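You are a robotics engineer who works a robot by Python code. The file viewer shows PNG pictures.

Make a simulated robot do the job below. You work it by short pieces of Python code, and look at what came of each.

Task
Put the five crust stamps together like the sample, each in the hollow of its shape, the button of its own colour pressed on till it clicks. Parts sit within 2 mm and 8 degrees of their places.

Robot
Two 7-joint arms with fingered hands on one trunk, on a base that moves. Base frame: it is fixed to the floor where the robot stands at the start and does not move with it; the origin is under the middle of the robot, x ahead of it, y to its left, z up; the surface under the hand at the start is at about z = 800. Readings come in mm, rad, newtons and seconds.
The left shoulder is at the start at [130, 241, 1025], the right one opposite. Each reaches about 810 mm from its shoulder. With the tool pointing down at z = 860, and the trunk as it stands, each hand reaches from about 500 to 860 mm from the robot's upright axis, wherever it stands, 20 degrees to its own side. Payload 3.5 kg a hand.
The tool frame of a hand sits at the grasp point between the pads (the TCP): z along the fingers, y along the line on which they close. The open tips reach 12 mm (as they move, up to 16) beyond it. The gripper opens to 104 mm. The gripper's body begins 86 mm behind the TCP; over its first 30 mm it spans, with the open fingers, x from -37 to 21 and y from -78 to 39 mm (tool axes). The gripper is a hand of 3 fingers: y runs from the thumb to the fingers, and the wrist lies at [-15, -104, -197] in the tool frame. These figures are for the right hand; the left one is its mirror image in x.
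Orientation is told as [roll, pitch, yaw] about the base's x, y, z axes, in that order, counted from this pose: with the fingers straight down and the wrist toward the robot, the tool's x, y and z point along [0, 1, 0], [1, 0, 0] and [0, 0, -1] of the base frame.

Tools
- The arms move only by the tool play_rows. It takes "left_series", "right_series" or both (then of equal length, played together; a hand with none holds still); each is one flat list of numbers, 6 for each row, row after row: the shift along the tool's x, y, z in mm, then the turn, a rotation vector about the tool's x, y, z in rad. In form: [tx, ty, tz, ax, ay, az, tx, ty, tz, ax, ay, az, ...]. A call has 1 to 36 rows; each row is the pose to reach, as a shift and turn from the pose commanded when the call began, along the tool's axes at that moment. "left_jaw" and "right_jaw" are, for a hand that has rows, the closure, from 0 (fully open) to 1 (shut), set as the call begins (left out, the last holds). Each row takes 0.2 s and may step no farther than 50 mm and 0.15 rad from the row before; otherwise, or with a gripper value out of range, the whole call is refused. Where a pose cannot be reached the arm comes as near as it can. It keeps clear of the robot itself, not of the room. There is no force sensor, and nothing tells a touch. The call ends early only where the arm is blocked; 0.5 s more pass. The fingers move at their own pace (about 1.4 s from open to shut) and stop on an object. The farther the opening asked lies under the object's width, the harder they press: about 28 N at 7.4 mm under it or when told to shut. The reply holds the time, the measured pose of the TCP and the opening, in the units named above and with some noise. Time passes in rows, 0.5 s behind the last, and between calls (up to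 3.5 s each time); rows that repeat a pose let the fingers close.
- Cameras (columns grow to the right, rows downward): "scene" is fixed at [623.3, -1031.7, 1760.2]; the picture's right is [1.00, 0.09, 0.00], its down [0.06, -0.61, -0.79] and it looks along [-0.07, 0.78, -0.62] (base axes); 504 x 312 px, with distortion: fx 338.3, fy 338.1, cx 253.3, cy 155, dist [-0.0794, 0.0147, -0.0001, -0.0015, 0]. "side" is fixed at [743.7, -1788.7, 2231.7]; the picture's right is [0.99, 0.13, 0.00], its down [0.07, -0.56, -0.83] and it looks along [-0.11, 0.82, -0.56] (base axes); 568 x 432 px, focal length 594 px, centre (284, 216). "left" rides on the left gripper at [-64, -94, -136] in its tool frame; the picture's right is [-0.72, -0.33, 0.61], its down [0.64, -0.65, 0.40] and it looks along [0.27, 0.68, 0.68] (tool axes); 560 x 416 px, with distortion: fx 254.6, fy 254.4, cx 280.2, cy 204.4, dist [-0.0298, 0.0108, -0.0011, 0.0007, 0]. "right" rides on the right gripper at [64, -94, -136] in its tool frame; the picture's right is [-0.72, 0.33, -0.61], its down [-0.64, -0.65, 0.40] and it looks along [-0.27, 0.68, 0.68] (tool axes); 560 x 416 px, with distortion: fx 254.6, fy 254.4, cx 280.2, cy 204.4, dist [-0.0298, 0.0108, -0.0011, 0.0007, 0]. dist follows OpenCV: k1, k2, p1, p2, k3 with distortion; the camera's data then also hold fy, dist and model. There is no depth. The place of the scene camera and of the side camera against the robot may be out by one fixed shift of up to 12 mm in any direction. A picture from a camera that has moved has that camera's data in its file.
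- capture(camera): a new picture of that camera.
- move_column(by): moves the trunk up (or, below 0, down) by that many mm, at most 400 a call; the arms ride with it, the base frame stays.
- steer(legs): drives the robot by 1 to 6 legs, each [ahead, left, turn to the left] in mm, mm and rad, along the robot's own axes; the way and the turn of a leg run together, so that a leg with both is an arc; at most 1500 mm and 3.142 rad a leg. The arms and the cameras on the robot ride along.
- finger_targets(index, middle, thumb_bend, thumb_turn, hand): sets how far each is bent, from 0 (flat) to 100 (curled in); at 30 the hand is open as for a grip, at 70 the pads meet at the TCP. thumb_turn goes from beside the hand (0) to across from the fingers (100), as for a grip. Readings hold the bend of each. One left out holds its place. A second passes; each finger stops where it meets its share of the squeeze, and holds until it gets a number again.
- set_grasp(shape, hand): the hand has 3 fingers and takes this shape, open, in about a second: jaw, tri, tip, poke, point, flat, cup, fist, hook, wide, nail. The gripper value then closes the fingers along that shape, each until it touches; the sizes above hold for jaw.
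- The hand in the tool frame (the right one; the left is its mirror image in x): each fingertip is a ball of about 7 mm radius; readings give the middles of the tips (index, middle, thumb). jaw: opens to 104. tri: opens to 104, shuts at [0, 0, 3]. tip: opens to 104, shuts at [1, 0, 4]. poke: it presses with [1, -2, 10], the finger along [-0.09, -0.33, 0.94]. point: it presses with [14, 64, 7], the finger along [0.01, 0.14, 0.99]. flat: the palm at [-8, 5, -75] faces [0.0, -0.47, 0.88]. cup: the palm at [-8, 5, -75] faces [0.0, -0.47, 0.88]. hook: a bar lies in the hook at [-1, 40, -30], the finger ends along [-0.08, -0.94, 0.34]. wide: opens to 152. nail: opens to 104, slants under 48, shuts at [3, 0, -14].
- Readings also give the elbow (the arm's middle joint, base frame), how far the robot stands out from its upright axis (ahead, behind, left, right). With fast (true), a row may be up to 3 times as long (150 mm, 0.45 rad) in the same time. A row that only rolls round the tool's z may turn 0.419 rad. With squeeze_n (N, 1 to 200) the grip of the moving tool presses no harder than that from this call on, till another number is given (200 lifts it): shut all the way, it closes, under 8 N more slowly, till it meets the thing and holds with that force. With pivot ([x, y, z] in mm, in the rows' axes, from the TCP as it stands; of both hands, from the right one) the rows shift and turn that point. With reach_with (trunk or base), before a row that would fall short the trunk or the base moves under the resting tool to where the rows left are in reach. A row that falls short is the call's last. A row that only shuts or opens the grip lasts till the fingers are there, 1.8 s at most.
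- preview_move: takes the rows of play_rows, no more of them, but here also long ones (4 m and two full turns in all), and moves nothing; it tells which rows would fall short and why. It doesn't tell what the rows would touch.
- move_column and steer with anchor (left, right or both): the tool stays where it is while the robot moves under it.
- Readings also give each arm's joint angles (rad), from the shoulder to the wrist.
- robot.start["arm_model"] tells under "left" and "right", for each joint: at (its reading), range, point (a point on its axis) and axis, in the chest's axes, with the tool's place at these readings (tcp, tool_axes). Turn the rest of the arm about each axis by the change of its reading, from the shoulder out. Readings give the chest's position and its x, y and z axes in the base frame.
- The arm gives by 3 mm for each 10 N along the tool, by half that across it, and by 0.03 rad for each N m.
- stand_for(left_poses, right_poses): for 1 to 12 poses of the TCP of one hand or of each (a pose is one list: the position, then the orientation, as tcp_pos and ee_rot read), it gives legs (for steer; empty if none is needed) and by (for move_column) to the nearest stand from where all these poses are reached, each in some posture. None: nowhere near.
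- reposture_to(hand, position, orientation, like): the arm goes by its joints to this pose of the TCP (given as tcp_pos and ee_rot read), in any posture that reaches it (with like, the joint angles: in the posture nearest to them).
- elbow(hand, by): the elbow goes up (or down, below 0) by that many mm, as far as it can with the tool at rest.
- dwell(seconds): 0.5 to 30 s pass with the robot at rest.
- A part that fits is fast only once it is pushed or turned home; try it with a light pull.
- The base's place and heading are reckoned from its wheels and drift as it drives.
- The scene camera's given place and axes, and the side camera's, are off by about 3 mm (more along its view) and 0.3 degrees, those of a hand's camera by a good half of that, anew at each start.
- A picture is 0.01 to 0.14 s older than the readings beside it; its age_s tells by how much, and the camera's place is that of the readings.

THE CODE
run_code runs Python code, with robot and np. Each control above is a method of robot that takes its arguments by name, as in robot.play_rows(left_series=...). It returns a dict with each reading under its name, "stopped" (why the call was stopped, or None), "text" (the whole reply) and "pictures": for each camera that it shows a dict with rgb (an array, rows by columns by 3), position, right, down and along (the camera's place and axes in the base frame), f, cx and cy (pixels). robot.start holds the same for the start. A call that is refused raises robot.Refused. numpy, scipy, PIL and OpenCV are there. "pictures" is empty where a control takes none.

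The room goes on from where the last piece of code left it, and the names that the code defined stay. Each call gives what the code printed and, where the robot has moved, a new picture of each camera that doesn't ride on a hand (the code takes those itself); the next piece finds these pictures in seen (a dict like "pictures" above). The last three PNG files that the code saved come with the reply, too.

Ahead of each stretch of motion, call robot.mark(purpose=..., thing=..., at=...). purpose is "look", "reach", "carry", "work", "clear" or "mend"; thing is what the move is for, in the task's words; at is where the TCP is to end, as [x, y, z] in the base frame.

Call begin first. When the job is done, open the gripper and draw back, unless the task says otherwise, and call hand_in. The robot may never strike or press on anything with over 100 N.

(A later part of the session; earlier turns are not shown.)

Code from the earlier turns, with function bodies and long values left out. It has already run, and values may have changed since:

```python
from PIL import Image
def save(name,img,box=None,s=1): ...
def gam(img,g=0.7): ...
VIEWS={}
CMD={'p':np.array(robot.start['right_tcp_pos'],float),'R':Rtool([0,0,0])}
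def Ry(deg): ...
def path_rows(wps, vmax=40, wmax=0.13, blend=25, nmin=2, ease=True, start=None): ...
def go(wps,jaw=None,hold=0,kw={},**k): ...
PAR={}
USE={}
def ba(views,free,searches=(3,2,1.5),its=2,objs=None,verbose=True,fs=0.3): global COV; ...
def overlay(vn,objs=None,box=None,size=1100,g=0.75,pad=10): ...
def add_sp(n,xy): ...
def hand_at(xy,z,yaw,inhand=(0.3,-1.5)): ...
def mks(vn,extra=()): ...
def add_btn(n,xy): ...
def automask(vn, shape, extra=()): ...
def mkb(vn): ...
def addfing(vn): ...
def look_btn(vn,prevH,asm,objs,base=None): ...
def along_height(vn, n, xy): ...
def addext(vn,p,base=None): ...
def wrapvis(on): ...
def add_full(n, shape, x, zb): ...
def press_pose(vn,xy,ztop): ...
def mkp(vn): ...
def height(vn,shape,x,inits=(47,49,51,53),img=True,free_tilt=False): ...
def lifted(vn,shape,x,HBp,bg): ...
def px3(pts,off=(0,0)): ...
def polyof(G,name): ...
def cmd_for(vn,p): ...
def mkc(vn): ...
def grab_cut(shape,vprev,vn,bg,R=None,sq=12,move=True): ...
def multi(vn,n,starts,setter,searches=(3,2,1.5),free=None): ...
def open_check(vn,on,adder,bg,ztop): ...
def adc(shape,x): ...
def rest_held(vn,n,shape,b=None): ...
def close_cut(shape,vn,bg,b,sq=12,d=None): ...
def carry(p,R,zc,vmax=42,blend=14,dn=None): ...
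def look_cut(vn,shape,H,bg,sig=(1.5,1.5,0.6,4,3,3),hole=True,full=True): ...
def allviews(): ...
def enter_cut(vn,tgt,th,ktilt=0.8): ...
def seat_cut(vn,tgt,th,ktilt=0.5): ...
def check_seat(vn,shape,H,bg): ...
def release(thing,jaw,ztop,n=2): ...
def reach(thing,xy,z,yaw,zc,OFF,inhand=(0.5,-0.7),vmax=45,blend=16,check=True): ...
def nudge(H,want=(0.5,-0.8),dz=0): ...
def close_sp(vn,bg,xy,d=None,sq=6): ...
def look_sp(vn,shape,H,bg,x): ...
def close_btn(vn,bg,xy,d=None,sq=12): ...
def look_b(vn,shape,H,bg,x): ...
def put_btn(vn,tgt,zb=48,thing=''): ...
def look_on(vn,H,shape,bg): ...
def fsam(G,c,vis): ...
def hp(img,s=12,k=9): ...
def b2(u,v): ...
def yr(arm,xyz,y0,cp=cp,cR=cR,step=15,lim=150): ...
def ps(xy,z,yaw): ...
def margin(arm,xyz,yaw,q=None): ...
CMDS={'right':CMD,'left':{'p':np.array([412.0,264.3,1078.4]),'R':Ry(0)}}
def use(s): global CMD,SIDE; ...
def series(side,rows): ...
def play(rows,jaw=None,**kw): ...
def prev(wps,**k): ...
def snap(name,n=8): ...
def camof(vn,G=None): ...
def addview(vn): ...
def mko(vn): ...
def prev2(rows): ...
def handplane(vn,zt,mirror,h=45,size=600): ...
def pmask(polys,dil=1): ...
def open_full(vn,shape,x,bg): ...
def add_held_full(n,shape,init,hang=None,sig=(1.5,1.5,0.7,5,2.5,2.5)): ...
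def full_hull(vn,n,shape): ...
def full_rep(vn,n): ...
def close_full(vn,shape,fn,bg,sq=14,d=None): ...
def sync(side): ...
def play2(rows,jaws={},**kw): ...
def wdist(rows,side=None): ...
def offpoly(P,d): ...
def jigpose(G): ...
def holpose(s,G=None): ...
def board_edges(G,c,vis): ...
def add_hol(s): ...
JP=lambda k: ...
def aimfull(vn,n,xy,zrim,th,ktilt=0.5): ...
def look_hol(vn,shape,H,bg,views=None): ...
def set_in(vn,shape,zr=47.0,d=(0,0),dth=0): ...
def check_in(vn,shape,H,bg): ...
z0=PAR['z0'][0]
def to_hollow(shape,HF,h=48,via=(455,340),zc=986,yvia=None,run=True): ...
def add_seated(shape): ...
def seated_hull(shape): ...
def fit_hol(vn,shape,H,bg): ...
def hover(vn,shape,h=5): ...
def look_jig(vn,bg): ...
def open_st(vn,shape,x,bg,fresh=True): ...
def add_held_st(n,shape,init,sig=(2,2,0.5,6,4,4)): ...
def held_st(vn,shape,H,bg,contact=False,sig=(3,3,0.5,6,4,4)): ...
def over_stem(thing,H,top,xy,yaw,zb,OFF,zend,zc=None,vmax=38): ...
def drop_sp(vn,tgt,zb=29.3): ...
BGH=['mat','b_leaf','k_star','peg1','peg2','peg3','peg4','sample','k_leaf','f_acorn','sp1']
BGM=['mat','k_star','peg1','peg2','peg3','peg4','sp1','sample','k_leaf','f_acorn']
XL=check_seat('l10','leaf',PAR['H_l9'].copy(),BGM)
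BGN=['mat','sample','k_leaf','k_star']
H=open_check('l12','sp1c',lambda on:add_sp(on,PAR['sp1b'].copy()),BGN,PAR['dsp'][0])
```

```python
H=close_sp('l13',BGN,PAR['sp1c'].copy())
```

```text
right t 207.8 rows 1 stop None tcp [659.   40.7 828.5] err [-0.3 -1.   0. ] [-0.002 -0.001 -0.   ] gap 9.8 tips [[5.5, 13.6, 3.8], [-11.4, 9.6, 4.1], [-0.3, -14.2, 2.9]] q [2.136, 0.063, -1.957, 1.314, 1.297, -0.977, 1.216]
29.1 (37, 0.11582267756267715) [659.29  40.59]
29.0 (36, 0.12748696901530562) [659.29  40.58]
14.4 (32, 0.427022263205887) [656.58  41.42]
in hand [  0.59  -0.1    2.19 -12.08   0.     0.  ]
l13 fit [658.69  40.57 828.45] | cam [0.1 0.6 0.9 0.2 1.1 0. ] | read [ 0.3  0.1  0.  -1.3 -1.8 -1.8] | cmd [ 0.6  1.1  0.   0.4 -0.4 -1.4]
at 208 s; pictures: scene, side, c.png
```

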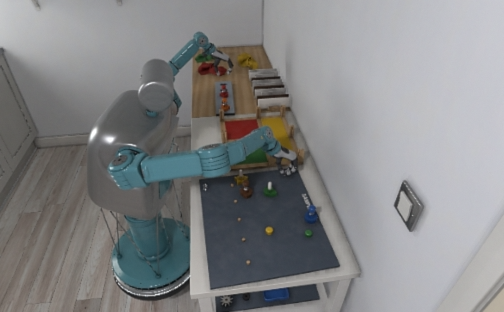

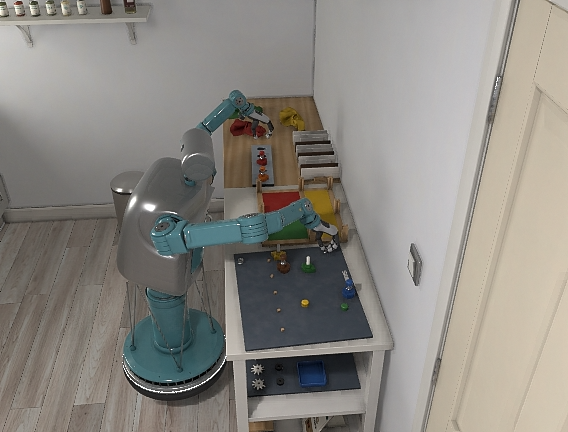

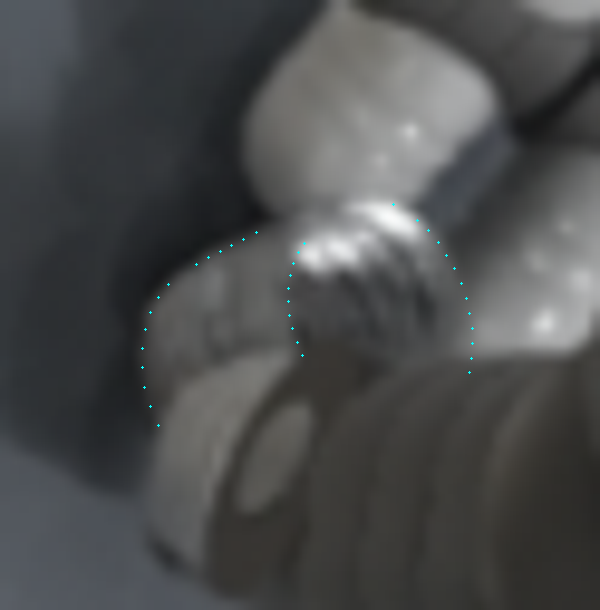

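```python
H[3]=0
over_stem('spring',H,PAR['dsp'][0],XL[:2],12,64.5,np.array([-1.2,-0.8,1.5]),z0+45)
look_sp('l14','leaf',H,BGM[:6]+['sample','k_leaf','f_acorn'],XL)
```

```text
every row is in reach
397.0
right t 209.7 rows 7 stop None tcp [598.7 -80.8 891.7] err [-1.3 -2.2  0.2] [ 0.    -0.002 -0.   ] gap 9.7 tips [[5.6, 11.4, 4.4], [-11.4, 9.6, 4.1], [-0.3, -14.2, 2.9]] q [2.37, 0.511, -1.953, 1.854, 1.319, -1.052, 1.246]
70.7 (99, 0.11706652714832035) [599.47 -79.14 -19.23]
70.7 (99, 0.1099179323108436) [599.48 -79.14 -19.22]
70.7 (99, 0.11279041088461567) [599.48 -79.14 -19.23]
22.9 (39, 0.17955191773469417) [ 0.49 -0.22  2.18 -0.    1.16  0.16]
22.8 (40, 0.1696620816117293) [ 0.42 -0.21  2.17  0.    1.1  -0.14]
22.4 (42, 0.2334972686397662) [ 0.58 -0.3   2.19 -0.    1.53  0.62]
l14 mat:31/0.03 k_star:56/0.14 k_leaf:82/0.18 f_acorn:63/0.34 H_l14:40/0.19 a_leaf:100/0.11
  H_l14 [ 0.49 -0.22  2.18  0.    1.17  0.17] +-[0.47 0.29 0.46 1.   1.12 2.11]
  a_leaf [599.49 -79.08 -19.15] +-[0.13 0.17 1.08]
  a_leaf_t [-0.06 -0.03] +-[0.32 0.18]
l14 fit [598.65 -80.23 892.88] | cam [-0.3  1.9  0.8 -0.8  0.2  0.6] | read [ 0.  -0.6 -1.2 -0.8 -1.3 -1.6] | cmd [ 1.3  1.6 -1.4 -1.2  0.6 -1.2]
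bottom [599.06 -79.97 876.71] top [599.18 -80.34 894.71] over mat 64.4
at 210 s; pictures: scene, side, b.png
```

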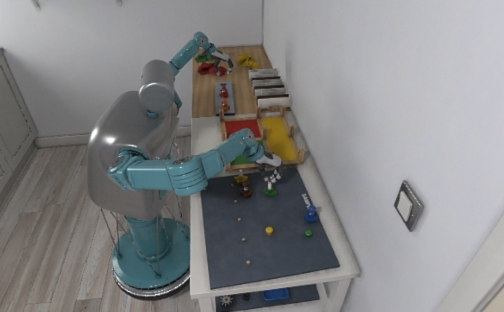

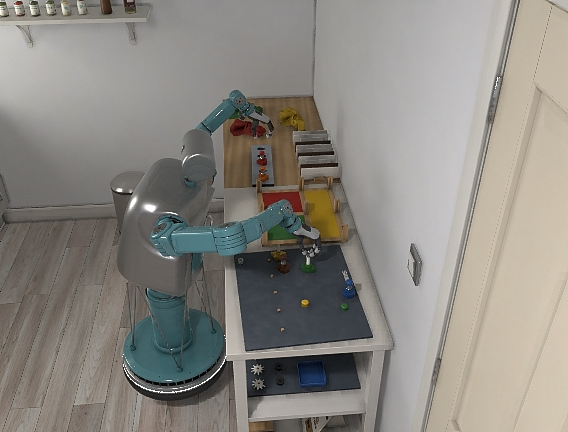

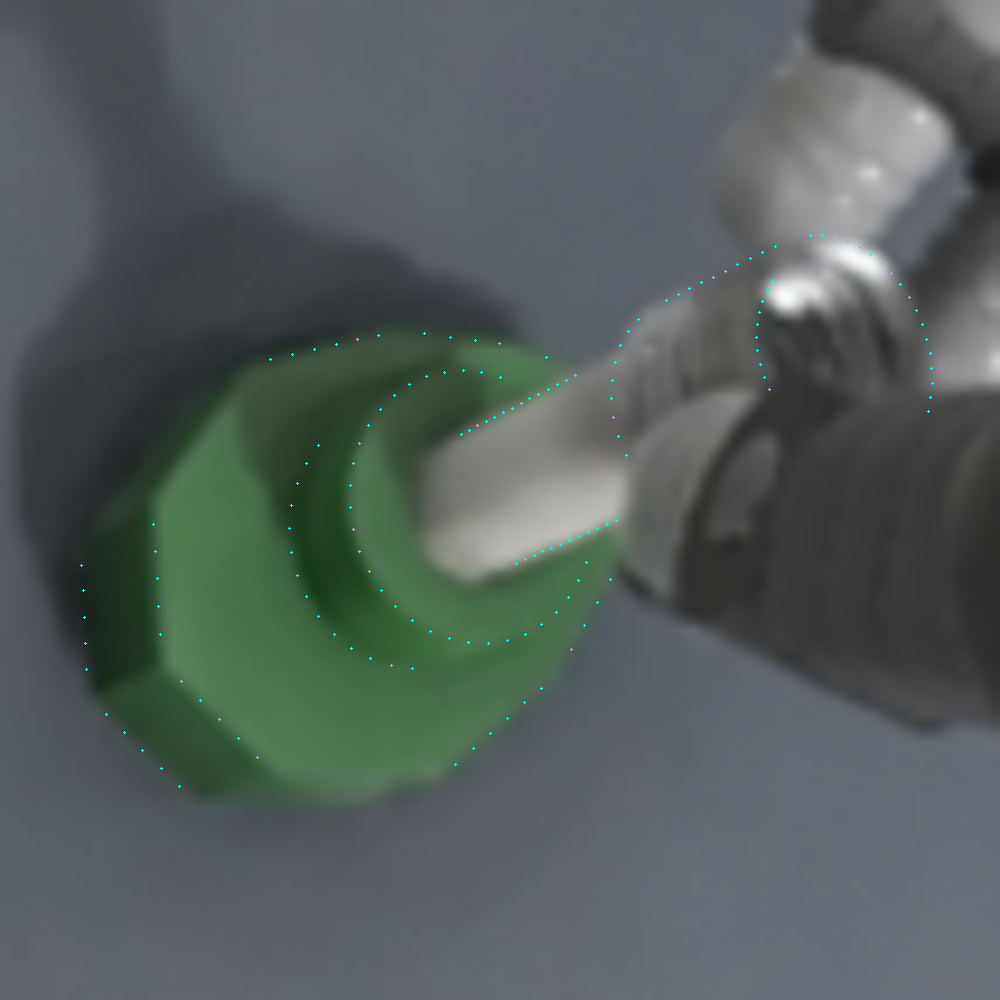

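```python
XL=PAR['a_leaf'].copy()
drop_sp('l14',XL[:2]+[0,-0.2],zb=28.8)
```

```text
right t 211.4 rows 6 stop None tcp [599.  -78.9 857.6] err [-1.3 -1.1  1.5] [-0.002 -0.001 -0.   ] gap 9.7 tips [[5.6, 11.4, 4.4], [-11.4, 9.6, 4.1], [-0.3, -14.2, 2.9]] q [2.297, 0.499, -1.979, 1.866, 1.218, -1.026, 1.311]
at 211 s; pictures: scene, side, a.png
```

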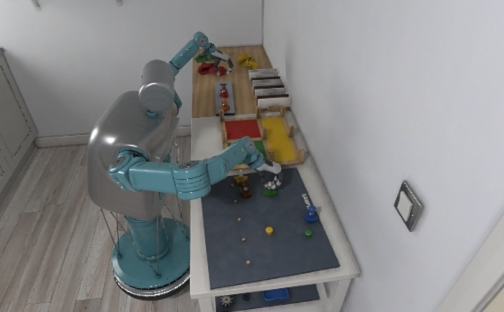

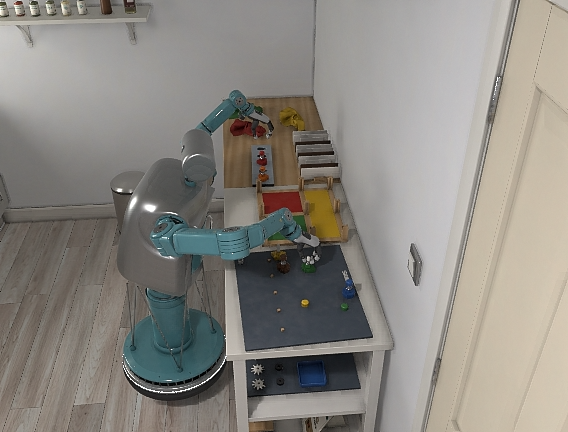

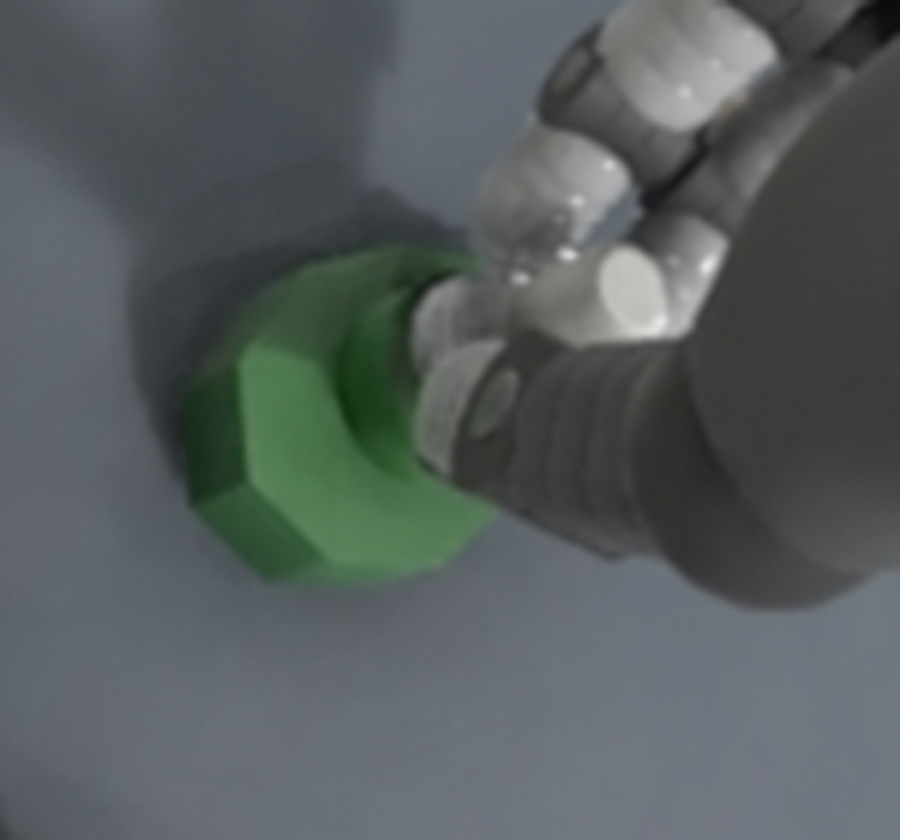

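```python
release('spring',0.58,900)
reach('green button',PAR['k_leaf'].copy(),z0+14,0,908,np.array([-1.2,-0.5,1.2]),inhand=(-1.0,-0.4),vmax=44,blend=12)
BGO=['mat','sample','k_star']
H=open_check('l15','k_leafb',lambda on:add_btn(on,PAR['k_leaf'].copy()),BGO,PAR['dbt'][0])
save('a.png',gam(VIEWS['l15']['rgb'],0.8),None,2.2)
```

```text
right t 213.1 rows 2 stop None tcp [599.  -79.1 857.5] err [-1.3 -1.3  1.4] [-0.002 -0.001 -0.   ] gap 41.5 tips [[5.7, 29.0, 3.9], [-11.4, 28.3, 3.9], [-0.2, -29.5, 3.0]] q [2.297, 0.501, -1.979, 1.866, 1.218, -1.026, 1.311]
every row is in reach
right t 215.7 rows 11 stop None tcp [ 746.7 -269.5  824.5] err [-1.2  0.1 -0.6] [-0.006 -0.002 -0.003] gap 42.8 tips [[5.7, 29.0, 3.9], [-11.4, 28.3, 3.9], [0.0, -30.5, 3.1]] q [2.105, 0.611, -1.997, 1.183, 1.442, -0.831, 0.702]
l15 mat:29/0.25 sample:164/0.38 k_leafb:50/0.20
l15 fit [ 747.02 -269.1   825.12] | cam [ 0.9  0.2 -0.7  0.1 -0.1  0.1] | read [-0.3 -0.4 -0.6 -1.7 -1.3 -1.4] | cmd [ 0.8 -0.5 -0.   4.3  0.6  1.7]
k_leafb [ 745.45 -270.92] in hand [-1.56 -1.84  3.11]
at 216 s; pictures: scene, side, b.png, a.png
```

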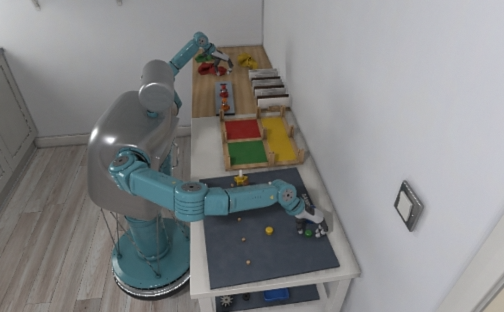

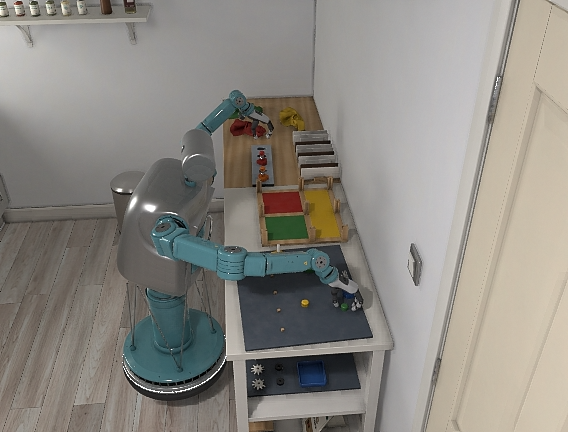

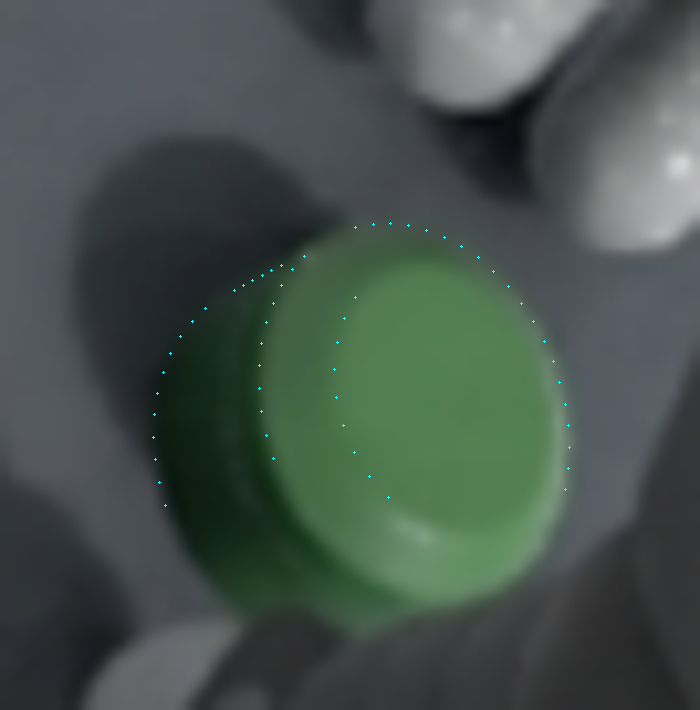

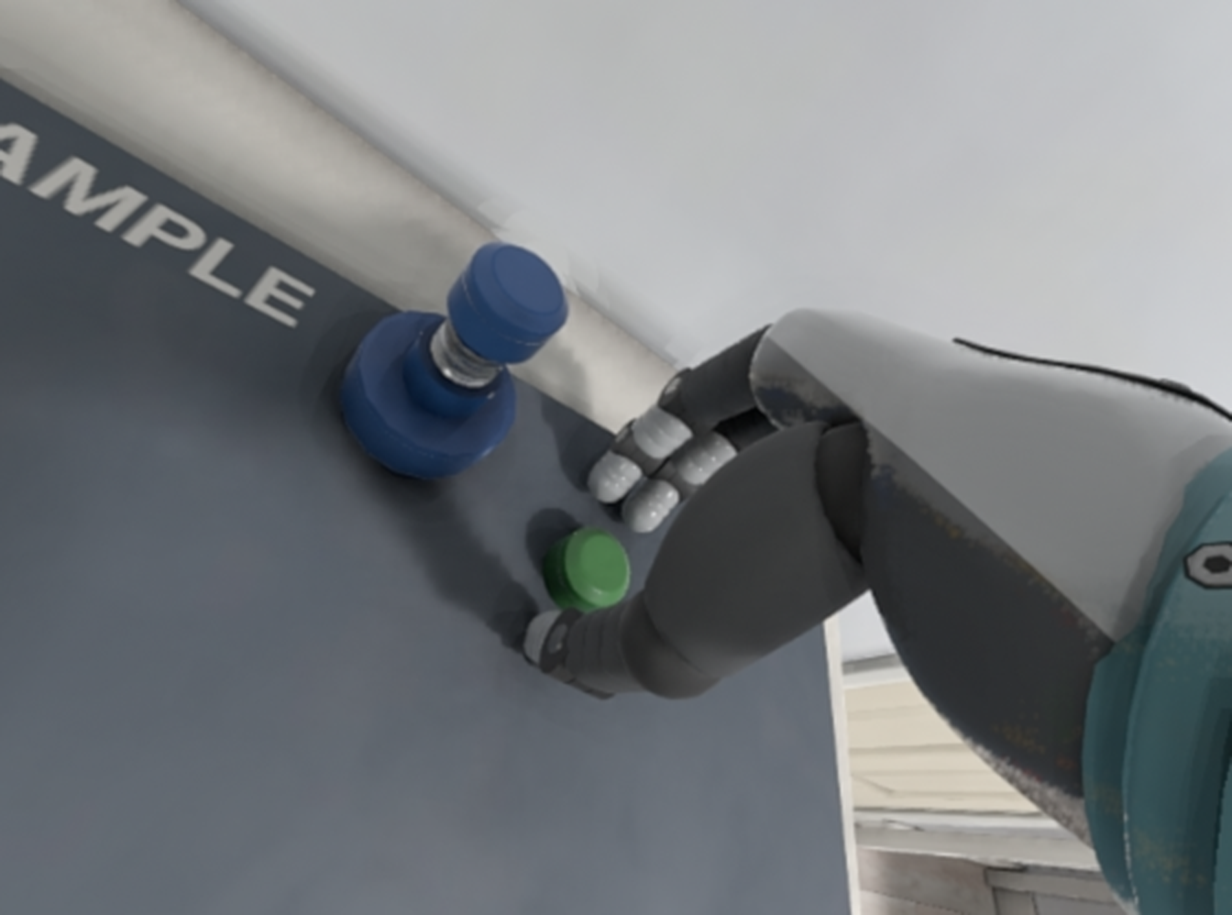

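```python
H=close_btn('l16',BGO,PAR['k_leafb'].copy(),d=nudge(H,(-1.2,-0.7),1.0))
```

```text
right t 216.4 rows 1 stop None tcp [ 745.4 -271.7  826.4] err [-2.1 -0.9  0.3] [-0.004 -0.002 -0.003] gap 42.8 tips [[5.7, 29.0, 3.9], [-11.4, 28.3, 3.9], [0.0, -30.5, 3.1]] q [2.108, 0.616, -1.995, 1.185, 1.443, -0.833, 0.698]
right t 218.1 rows 1 stop None tcp [ 745.1 -271.7  826.1] err [-2.4 -0.9  0. ] [-0.006 -0.002 -0.003] gap 18.8 tips [[6.6, 15.5, 3.9], [-12.2, 14.6, 3.8], [1.3, -17.7, 3.6]] q [2.108, 0.616, -1.995, 1.187, 1.443, -0.833, 0.698]
18.5 (47, 0.3722595855879801) [ 747.48 -271.46]
17.5 (36, 0.26626131657976115) [ 747.03 -272.  ]
16.5 (34, 0.5030480371367513) [ 746.77 -272.13]
in hand [ 1.3  -0.66  1.72  0.13  0.    0.  ]
l16 fit [ 746.18 -270.81  826.51] | cam [ 0.4 -0.2 -0.2  0.3  0.4  0.2] | read [-1.1 -0.9 -0.4 -2.3 -1.6 -0.7] | cmd [ 1.3  0.  -0.4  3.7  0.4  2.4]
at 218 s; pictures: scene, side, c.png
```

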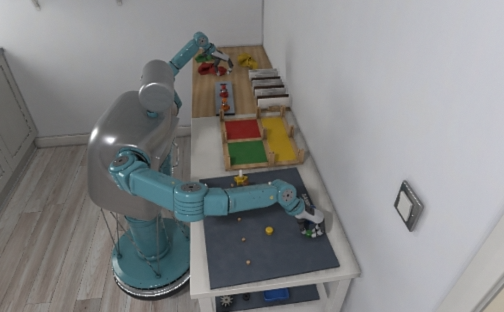

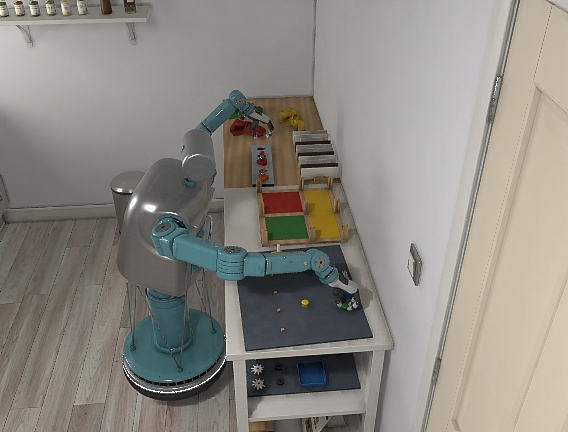

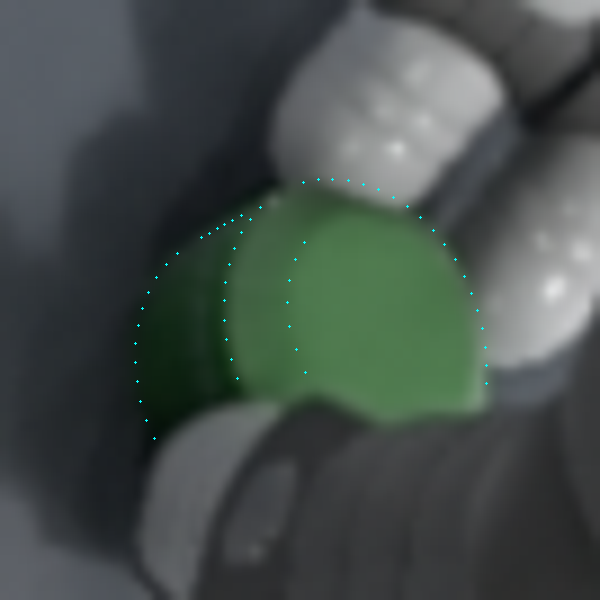

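```python
H[3]=0; H[0]=0.8
over_stem('green button',H,PAR['dbt'][0],XL[:2],10,63.5,np.array([-1.5,-0.8,1.2]),z0+63,zc=906,vmax=44)
BGP=['mat','k_star','peg1','peg2','peg3','peg4','sample','f_acorn']
look_b('l17','leaf',H,BGP,XL)
```

```text
every row is in reach
397.0
right t 220.7 rows 10 stop None tcp [599.  -79.3 888.9] err [-1.1 -1.5  0.1] [-0.002  0.005 -0.004] gap 18.3 tips [[5.1, 14.6, 4.3], [-10.8, 13.5, 4.4], [-0.1, -17.6, 2.8]] q [2.358, 0.492, -1.957, 1.847, 1.304, -1.073, 1.297]
44.8 (71, 0.1476519880630398) [599.56 -79.23 -18.54]
44.8 (71, 0.14517780175146688) [599.56 -79.24 -18.56]
44.8 (71, 0.14824095655947842) [599.56 -79.23 -18.57]
31.5 (52, 0.14846484490331285) [ 0.43 -0.84  1.67  0.    1.34  0.86]
31.3 (52, 0.14498118115154957) [ 0.47 -0.82  1.65 -0.    1.32  1.03]
31.3 (52, 0.16379468497377206) [ 0.44 -0.84  1.62 -0.    1.41  1.22]
l17 mat:28/0.06 k_star:78/0.11 f_acorn:65/0.39 H_l17:52/0.17 a2_leaf:71/0.13
  H_l17 [ 0.46 -0.83  1.64 -0.    1.37  1.09] +-[0.38 0.24 0.45 1.   0.94 1.37]
  a2_leaf [599.57 -79.21 -18.48] +-[0.13 0.2  1.08]
l17 fit [599.33 -78.65 889.19] | cam [-0.5 -1.3 -0.3  0.2  0.4  0.1] | read [-0.3 -0.7 -0.3 -2.1  1.2  0.2] | cmd [ 0.8  0.9 -0.4 -0.2 -3.5  3.7]
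bottom [599.51 -79.06 874.89] top [599.93 -79.39 890.88] over mat 62.6
at 221 s; pictures: scene, side, b.png
```

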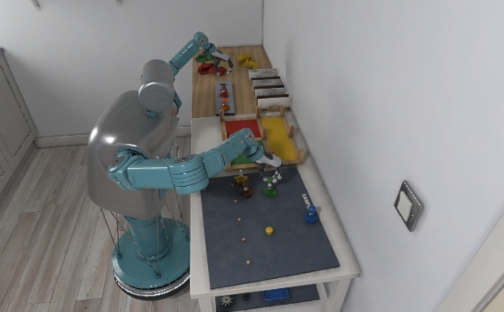

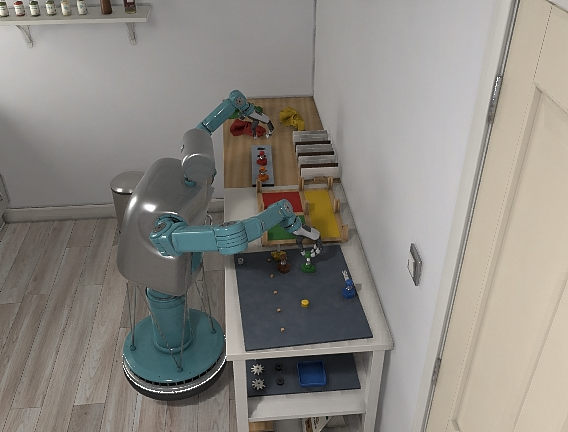

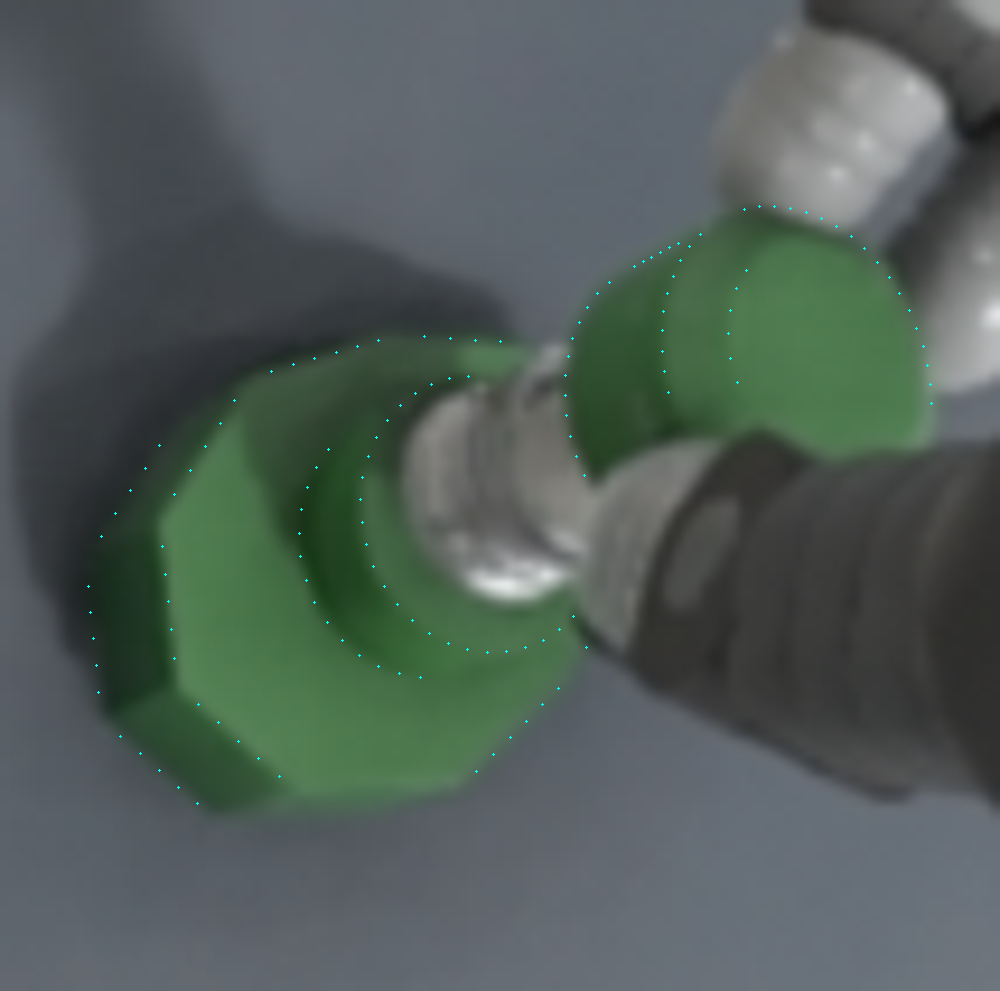

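```python
XL=PAR['a2_leaf'].copy()
put_btn('l17',XL[:2]+[0.1,0],zb=48.3,thing='green button')
n,a2=look_on('l18',PAR['H_l17'].copy(),'leaf',BGP)
```

```text
right t 222.2 rows 5 stop None tcp [597.9 -78.3 876.9] err [-2.1 -0.6  2.4] [ 0.     0.003 -0.004] gap 18.5 tips [[5.1, 14.6, 4.3], [-10.8, 13.5, 4.4], [-0.1, -17.6, 2.8]] q [2.334, 0.492, -1.965, 1.855, 1.267, -1.063, 1.319]
l18 mat:27/0.05 k_star:66/0.11 f_acorn:64/0.47 a2_leaf_l18:61/0.11 H_l18:53/0.17
  H_l18 [ 0.52 -0.98  1.71 -0.    1.8   0.7 ] +-[0.53 0.32 0.71 1.   1.02 1.37]
  a2_leaf_l18 [599.54 -79.04 -18.63] +-[0.13 0.22 1.22]
l18 fit [599.38 -78.87 877.3 ] | cam [-0.4  0.4  0.5 -0.6 -0.6  0.6] | read [-1.5  0.6 -0.4 -1.3 -0.2 -0.3] | cmd [ 0.6  1.1 -2.8 -1.8 -3.3  3.2]
button bottom [599.73840615 -79.26182512 863.06815263] height over mat 50.78 top [600.07017113 -79.75251072 879.05718511]
rim height on the stem axis 51.49 across [-0.13 -0.29]
at 222 s; pictures: scene, side, a.png
```

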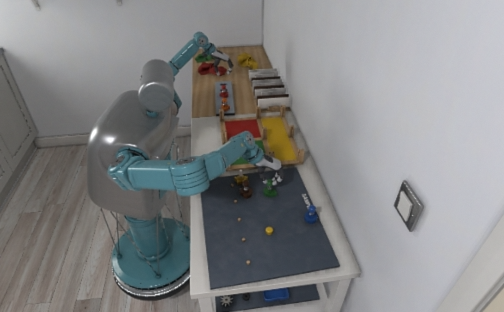

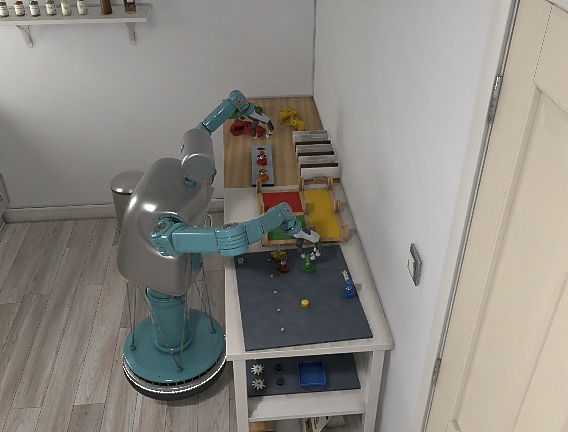

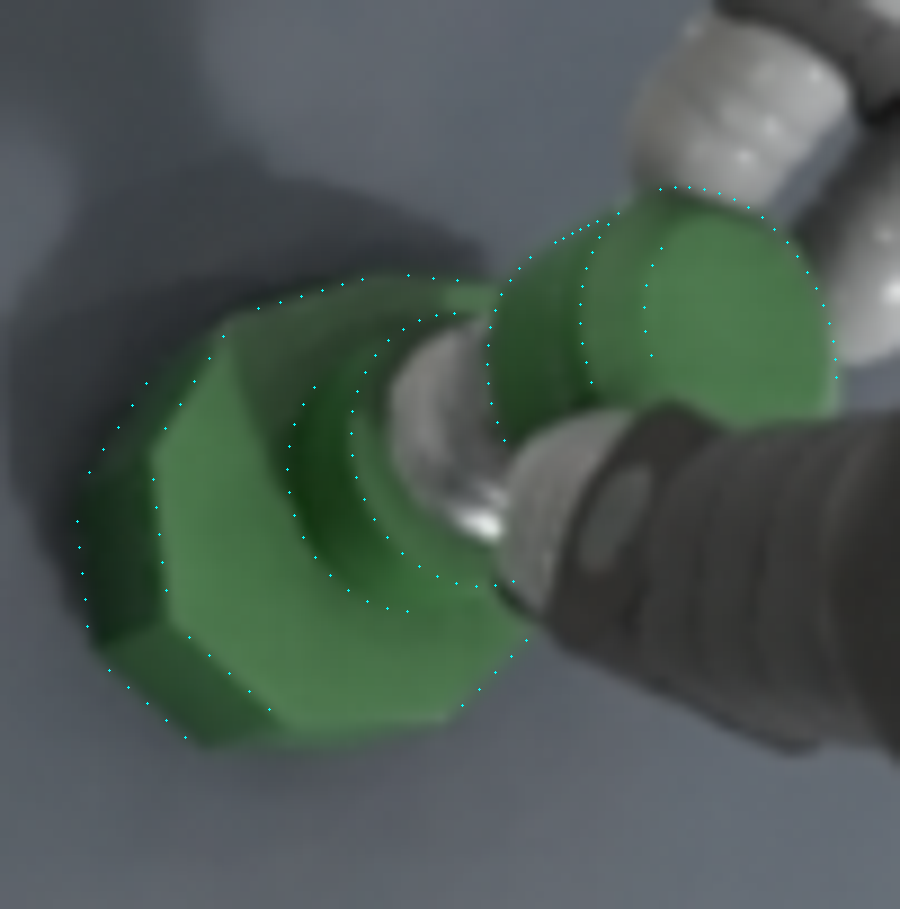

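```python
a=CMD['p'].copy(); R=CMD['R']
play([(a-[0,0,1.2],R),(a-[0,0,2.9],R),(a-[0,0,4.2],R)],jaw=1.0,squeeze_n=20)
n,a2=look_on('l19',PAR['H_l18'].copy(),'leaf',BGP)
```

```text
right t 223.0 rows 3 stop None tcp [599.4 -77.9 875. ] err [-0.6 -0.2  4.7] [ 0.002 -0.002 -0.004] gap 16.5 tips [[7.1, 13.7, 3.9], [-10.8, 13.5, 4.4], [0.5, -17.6, 3.4]] q [2.342, 0.485, -1.983, 1.855, 1.264, -1.047, 1.332]
l19 mat:27/0.06 k_star:62/0.12 f_acorn:62/0.41 a2_leaf_l19:63/0.15 H_l19:51/0.18
  H_l19 [ 0.71 -1.76  2.03 -0.    1.31  0.73] +-[0.53 0.33 0.71 1.   1.01 1.58]
  a2_leaf_l19 [599.57 -79.13 -18.93] +-[0.13 0.23 1.24]
l19 fit [599.69 -77.73 875.76] | cam [-0.5  1.9  0.4 -1.2 -0.6  0.4] | read [-0.3 -0.2 -0.8  0.5 -0.7 -0.6] | cmd [ 0.3 -0.  -5.4 -1.9  0.9  2.9]
button bottom [600.434966   -78.99312958 861.84624007] height over mat 49.56 top [600.68277963 -79.34912132 877.84035956]
rim height on the stem axis 50.72 across [0.14 0.31]
at 223 s; pictures: scene, side, a.png
```

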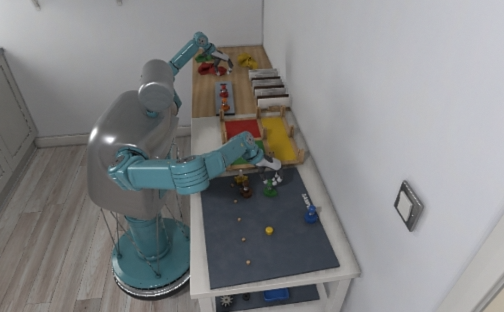

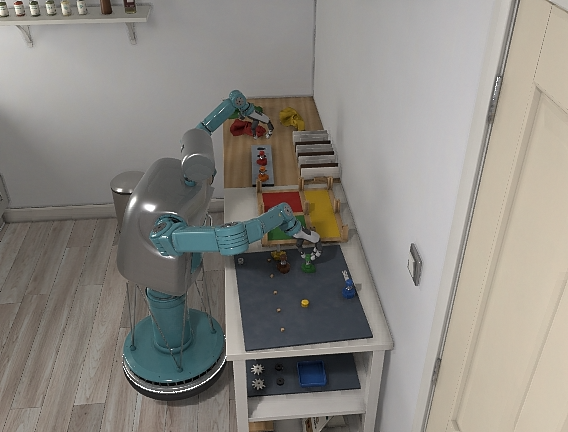

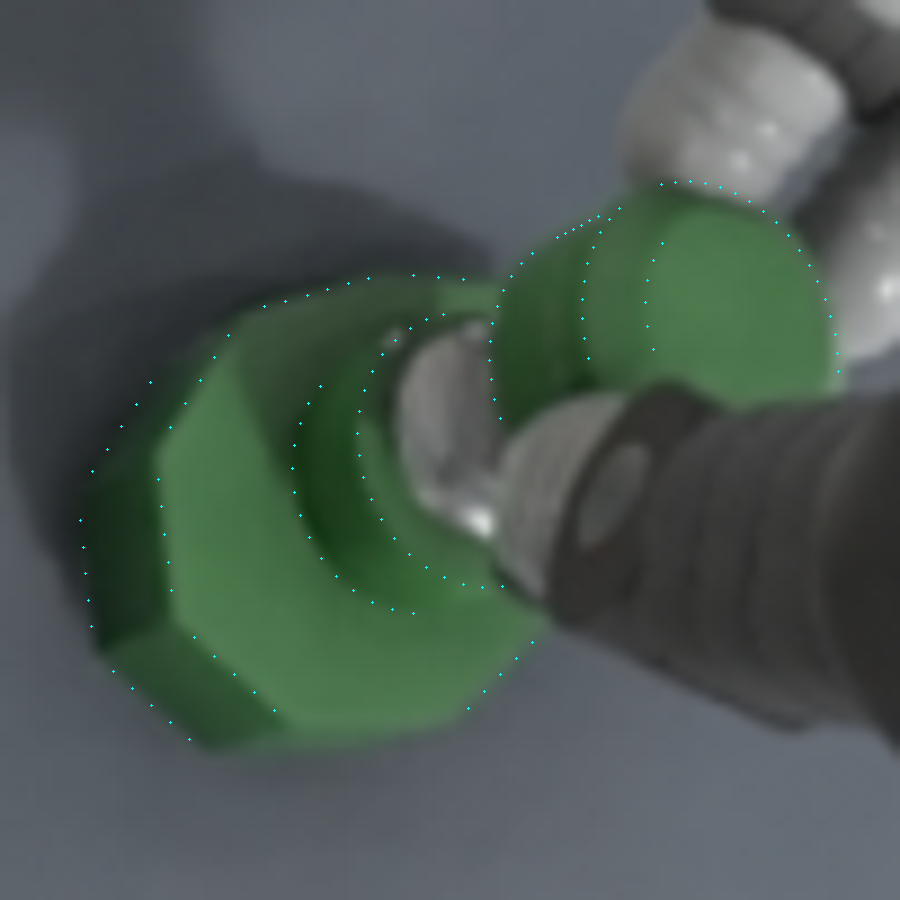

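```python
XLEAF=PAR[a2].copy(); add_full('f_leaf','leaf',XLEAF,51.2)
vn='s8'; USE[vn]=[o for o in BGH if o!='sp1']; mko(vn); ba([vn],lambda k:k=='v:'+vn,searches=(4,3,2,1.5),verbose=False)
VIEWS[vn]['mask']=pmask([[(215,275),(262,274),(283,272),(294,268),(296,240),(345,240),(345,335),(215,335)]]); VIEWS[vn].pop('mask2',None)
USE[vn]+=['sp5c']; multi(vn,'sp5c',[np.array([345.4,-74.4])+[dx,dy] for dx in(-2,0,2) for dy in(-2,0,2)],lambda s:add_sp('sp5c',s),searches=(2,1.5))
Image.fromarray(overlay(vn,['sp5c'],box=(250,240,320,310),size=700)).save('b.png')
pr,Rr=hand_at(PAR['k_star'],z0+14.3,18,(-1.0,-0.5)); pr0=pr.copy(); pr=pr-[-1.3,-0.3,1.0]
aR=CMDS['right']['p']+[0,0,5]; RR=CMDS['right']['R']
rowsR=path_rows([(np.r_[aR[:2],903],RR),(np.r_[pr[:2],890],Rr),(pr,Rr)],vmax=42,blend=12,start=(aR,RR))
pl,Rl=hand_at(PAR['sp5c'],z0+15.8,-100,(-1.5,-0.2)); pl0=pl.copy(); pl=pl-[0,0,0]
aL=CMDS['left']['p'].copy()
rowsL=path_rows([([425,370,962],Ry(-22)),([395,80,945],Ry(-78)),(np.r_[pl[:2],900],Rl),(pl,Rl)],vmax=45,blend=22,wmax=0.14,start=(aL,CMDS['left']['R']))
print(wdist(rowsL,'left'),wdist(rowsR,'right')); print(np.round([x[0] for x in rowsL]))
prev2({'left':rowsL,'right':rowsR})
```

```text
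14.6 (23, 0.19053223374961412) [342.92 -73.71]
8.6 (20, 0.4359704451863405) [343.82 -76.21]
7.2 (20, 0.5897015803731704) [343.33 -76.06]
[423. 399. 377. 357. 339. 324. 313. 305. 293. 281. 272. 267. 267. 271. 282. 290. 296. 308. 326. 331. 328. 327.] [398. 392. 387. 385. 388. 395. 396. 394. 394.]
[[309. 660. 960.]
 [325. 620. 960.]
 [341. 580. 961.]
 [357. 540. 961.]
 [373. 500. 961.]
 [389. 460. 961.]
 [405. 420. 962.]
 [420. 380. 962.]
 [422. 340. 960.]
 [418. 300. 958.]
 [414. 260. 956.]
 [409. 220. 953.]
 [405. 180. 951.]
 [401. 140. 949.]
 [397. 101. 946.]
 [389.  61. 939.]
 [375.  21. 928.]
 [362. -18. 917.]
 [349. -58. 905.]
 [343. -75. 876.]
 [343. -75. 843.]
 [343. -75. 828.]]
every row is in reach
left fingertips at the last pose, as now bent (base frame): [[332.0, -102.0, 825.0], [349.0, -105.0, 825.0], [348.0, -46.0, 826.0]]
right fingertips at the last pose, as now bent (base frame): [[621.0, -260.0, 823.0], [627.0, -276.0, 823.0], [594.0, -275.0, 824.0]]
at 223 s; pictures: scene, side, b.png
```

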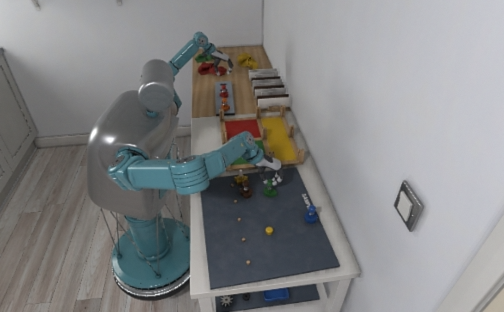

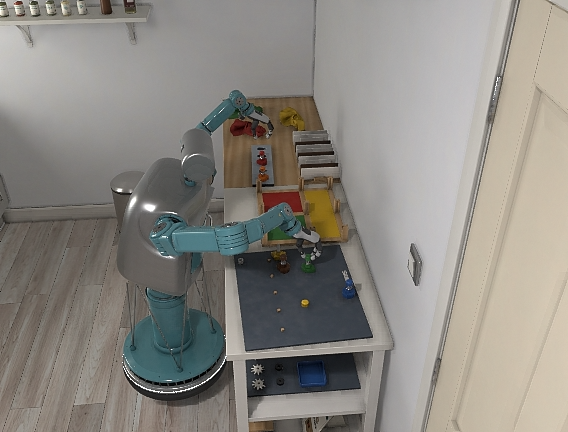

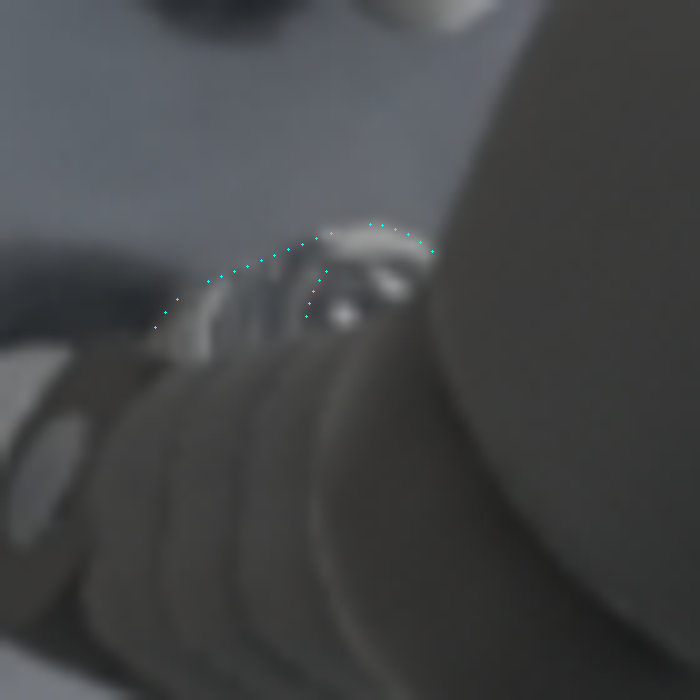

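```python
use('right')
play([(CMD['p']+[0,0,2.5],CMD['R']),(CMD['p']+[0,0,5],CMD['R'])])
release('green button',0.58,900)
robot.mark(purpose='reach',thing='yellow button',at=[float(x) for x in pr0])
play(rowsR)
use('left')
robot.mark(purpose='reach',thing='spring',at=[float(x) for x in pl0])
pl=pl0+[0,0,1.0]
wp=[([425,370,962],Ry(-22)),([395,80,945],Ry(-78)),(np.r_[pl[:2],900],Rl),(pl,Rl)]
r=prev(wp,vmax=45,blend=22,wmax=0.14); assert 'every row' in r['text']
go(wp,jaw=0.63,vmax=45,blend=22,wmax=0.14)
BGQ=['mat','peg1','peg2','peg3','peg4','peg5','f_acorn']
H=open_check('L7','sp5d',lambda on:add_sp(on,PAR['sp5c'].copy()),BGQ,PAR['dsp'][0])
save('a.png',gam(VIEWS['L7']['rgb'],0.8),None,2.2)
```

```text
right t 223.9 rows 2 stop None tcp [598.7 -78.9 876.7] err [-1.3 -1.2  1.4] [ 0.002  0.001 -0.005] gap 15.8 tips [[5.8, 14.2, 4.6], [-10.8, 13.5, 4.4], [0.5, -17.6, 3.4]] q [2.346, 0.487, -1.981, 1.857, 1.274, -1.052, 1.326]
right t 225.6 rows 2 stop None tcp [598.7 -79.  876.3] err [-1.3 -1.3  1. ] [ 0.001  0.003 -0.005] gap 41.0 tips [[6.2, 29.1, 4.5], [-10.4, 27.7, 3.4], [0.2, -30.1, 3.1]] q [2.346, 0.487, -1.981, 1.857, 1.274, -1.052, 1.326]
right t 227.9 rows 9 stop None tcp [ 609.5 -270.7  825.5] err [-1.4 -1.7 -0.1] [-0.001 -0.001 -0.001] gap 41.2 tips [[6.2, 29.1, 4.5], [-10.3, 29.4, 4.6], [0.2, -30.1, 3.1]] q [2.307, 1.025, -2.108, 1.871, 1.342, -0.791, 0.653]
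every row is in reach
left t 232.6 rows 22 stop None tcp [342.7 -75.9 830.1] err [-0.2 -0.7  1. ] [-0.002  0.004  0.004] gap 39.3 tips [[-6.0, 26.7, 4.1], [11.2, 25.9, 3.3], [0.3, -26.9, 3.0]] q [1.993, 0.29, -1.656, 2.15, 1.539, -0.826, 0.152]
L7 peg1:20/0.05 peg2:20/0.09 f_acorn:145/0.28 sp5d:58/0.18
L7 fit [343.13 -75.72 829.87] | cam [-1.   0.7  0.8 -1.4 -1.5  0.1] | read [-0.4 -0.2  0.2 -2.  -0.8  1.6] | cmd [-0.3  0.5 -0.8  0.3 -5.3 -2.7]
sp5d [342.9  -73.89] in hand [-1.76 -0.55  0.77]
at 233 s; pictures: scene, side, b.png, a.png
```

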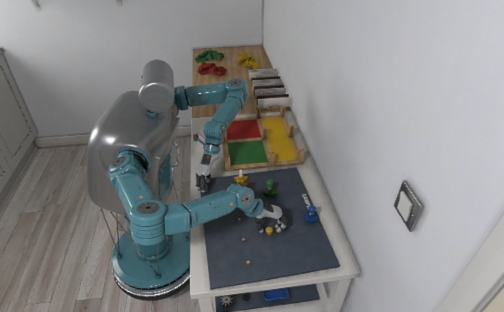

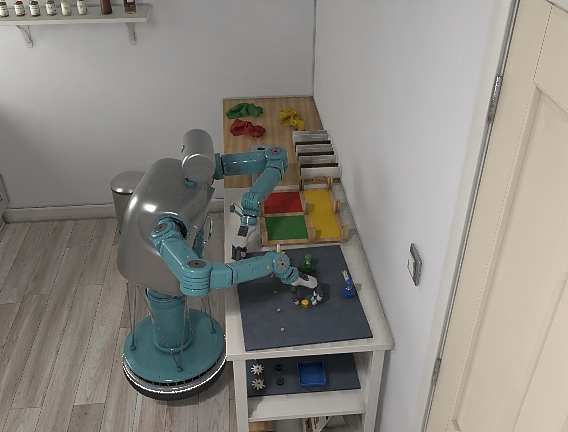

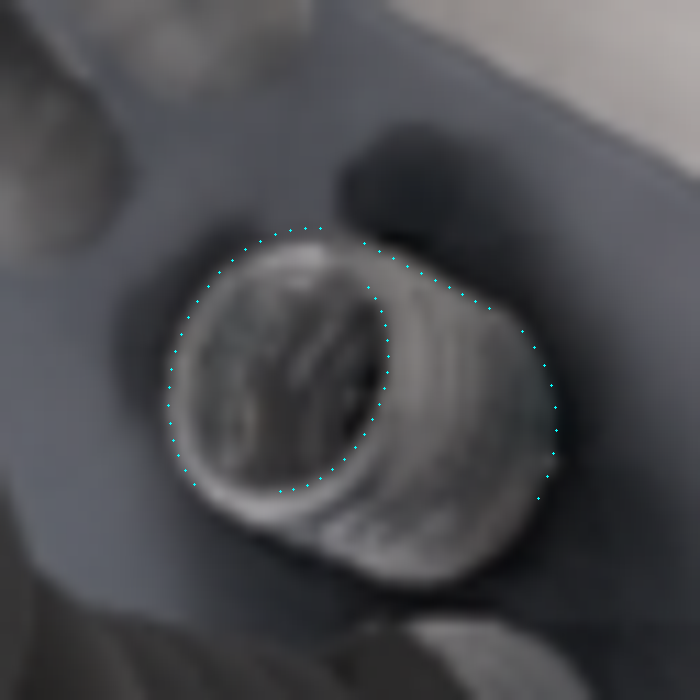

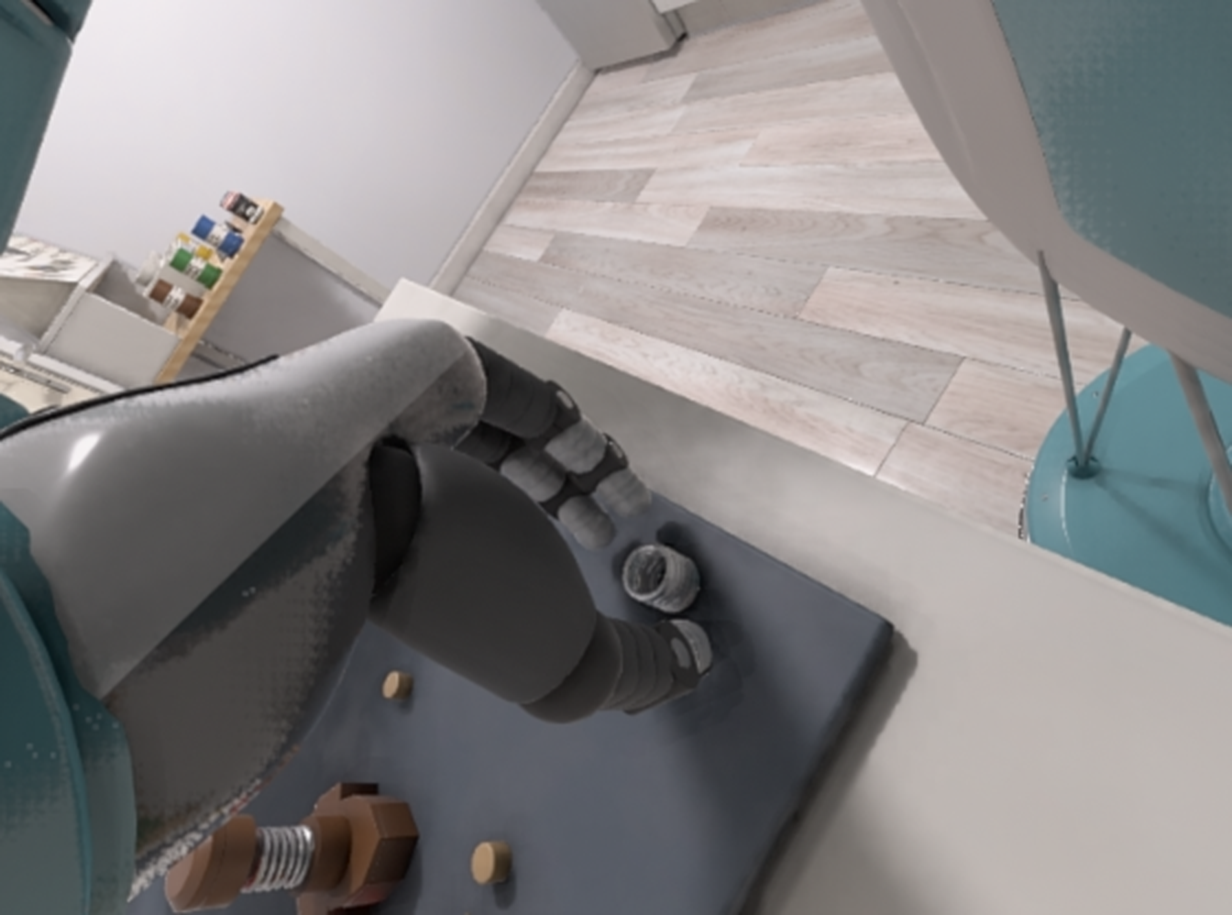

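```python
play([(CMD['p']+nudge(H,(-1.6,-0.3),-1.8),CMD['R'])])
H=open_check('L8','sp5e',lambda on:add_sp(on,PAR['sp5d'].copy()),BGQ,PAR['dsp'][0])
```

```text
left t 233.2 rows 1 stop None tcp [343.1 -75.  827.5] err [0.5 0.  0.2] [-0.002  0.004  0.004] gap 39.3 tips [[-6.0, 26.7, 4.1], [11.2, 25.9, 3.3], [0.3, -26.9, 3.0]] q [1.99, 0.291, -1.658, 2.152, 1.534, -0.824, 0.154]
L8 peg1:20/0.09 peg2:20/0.13 f_acorn:148/0.24 sp5e:59/0.23
L8 fit [343.23 -75.12 828.38] | cam [-0.7  2.5 -0.5  0.4 -0.9  0.8] | read [-0.1  0.1 -0.9 -1.8  0.1  1.2] | cmd [-0.6  0.1 -1.1  0.4 -4.4 -3.1]
sp5e [343.03 -73.8 ] in hand [-1.26 -0.43  2.26]
at 233 s; pictures: scene, side, b.png
```

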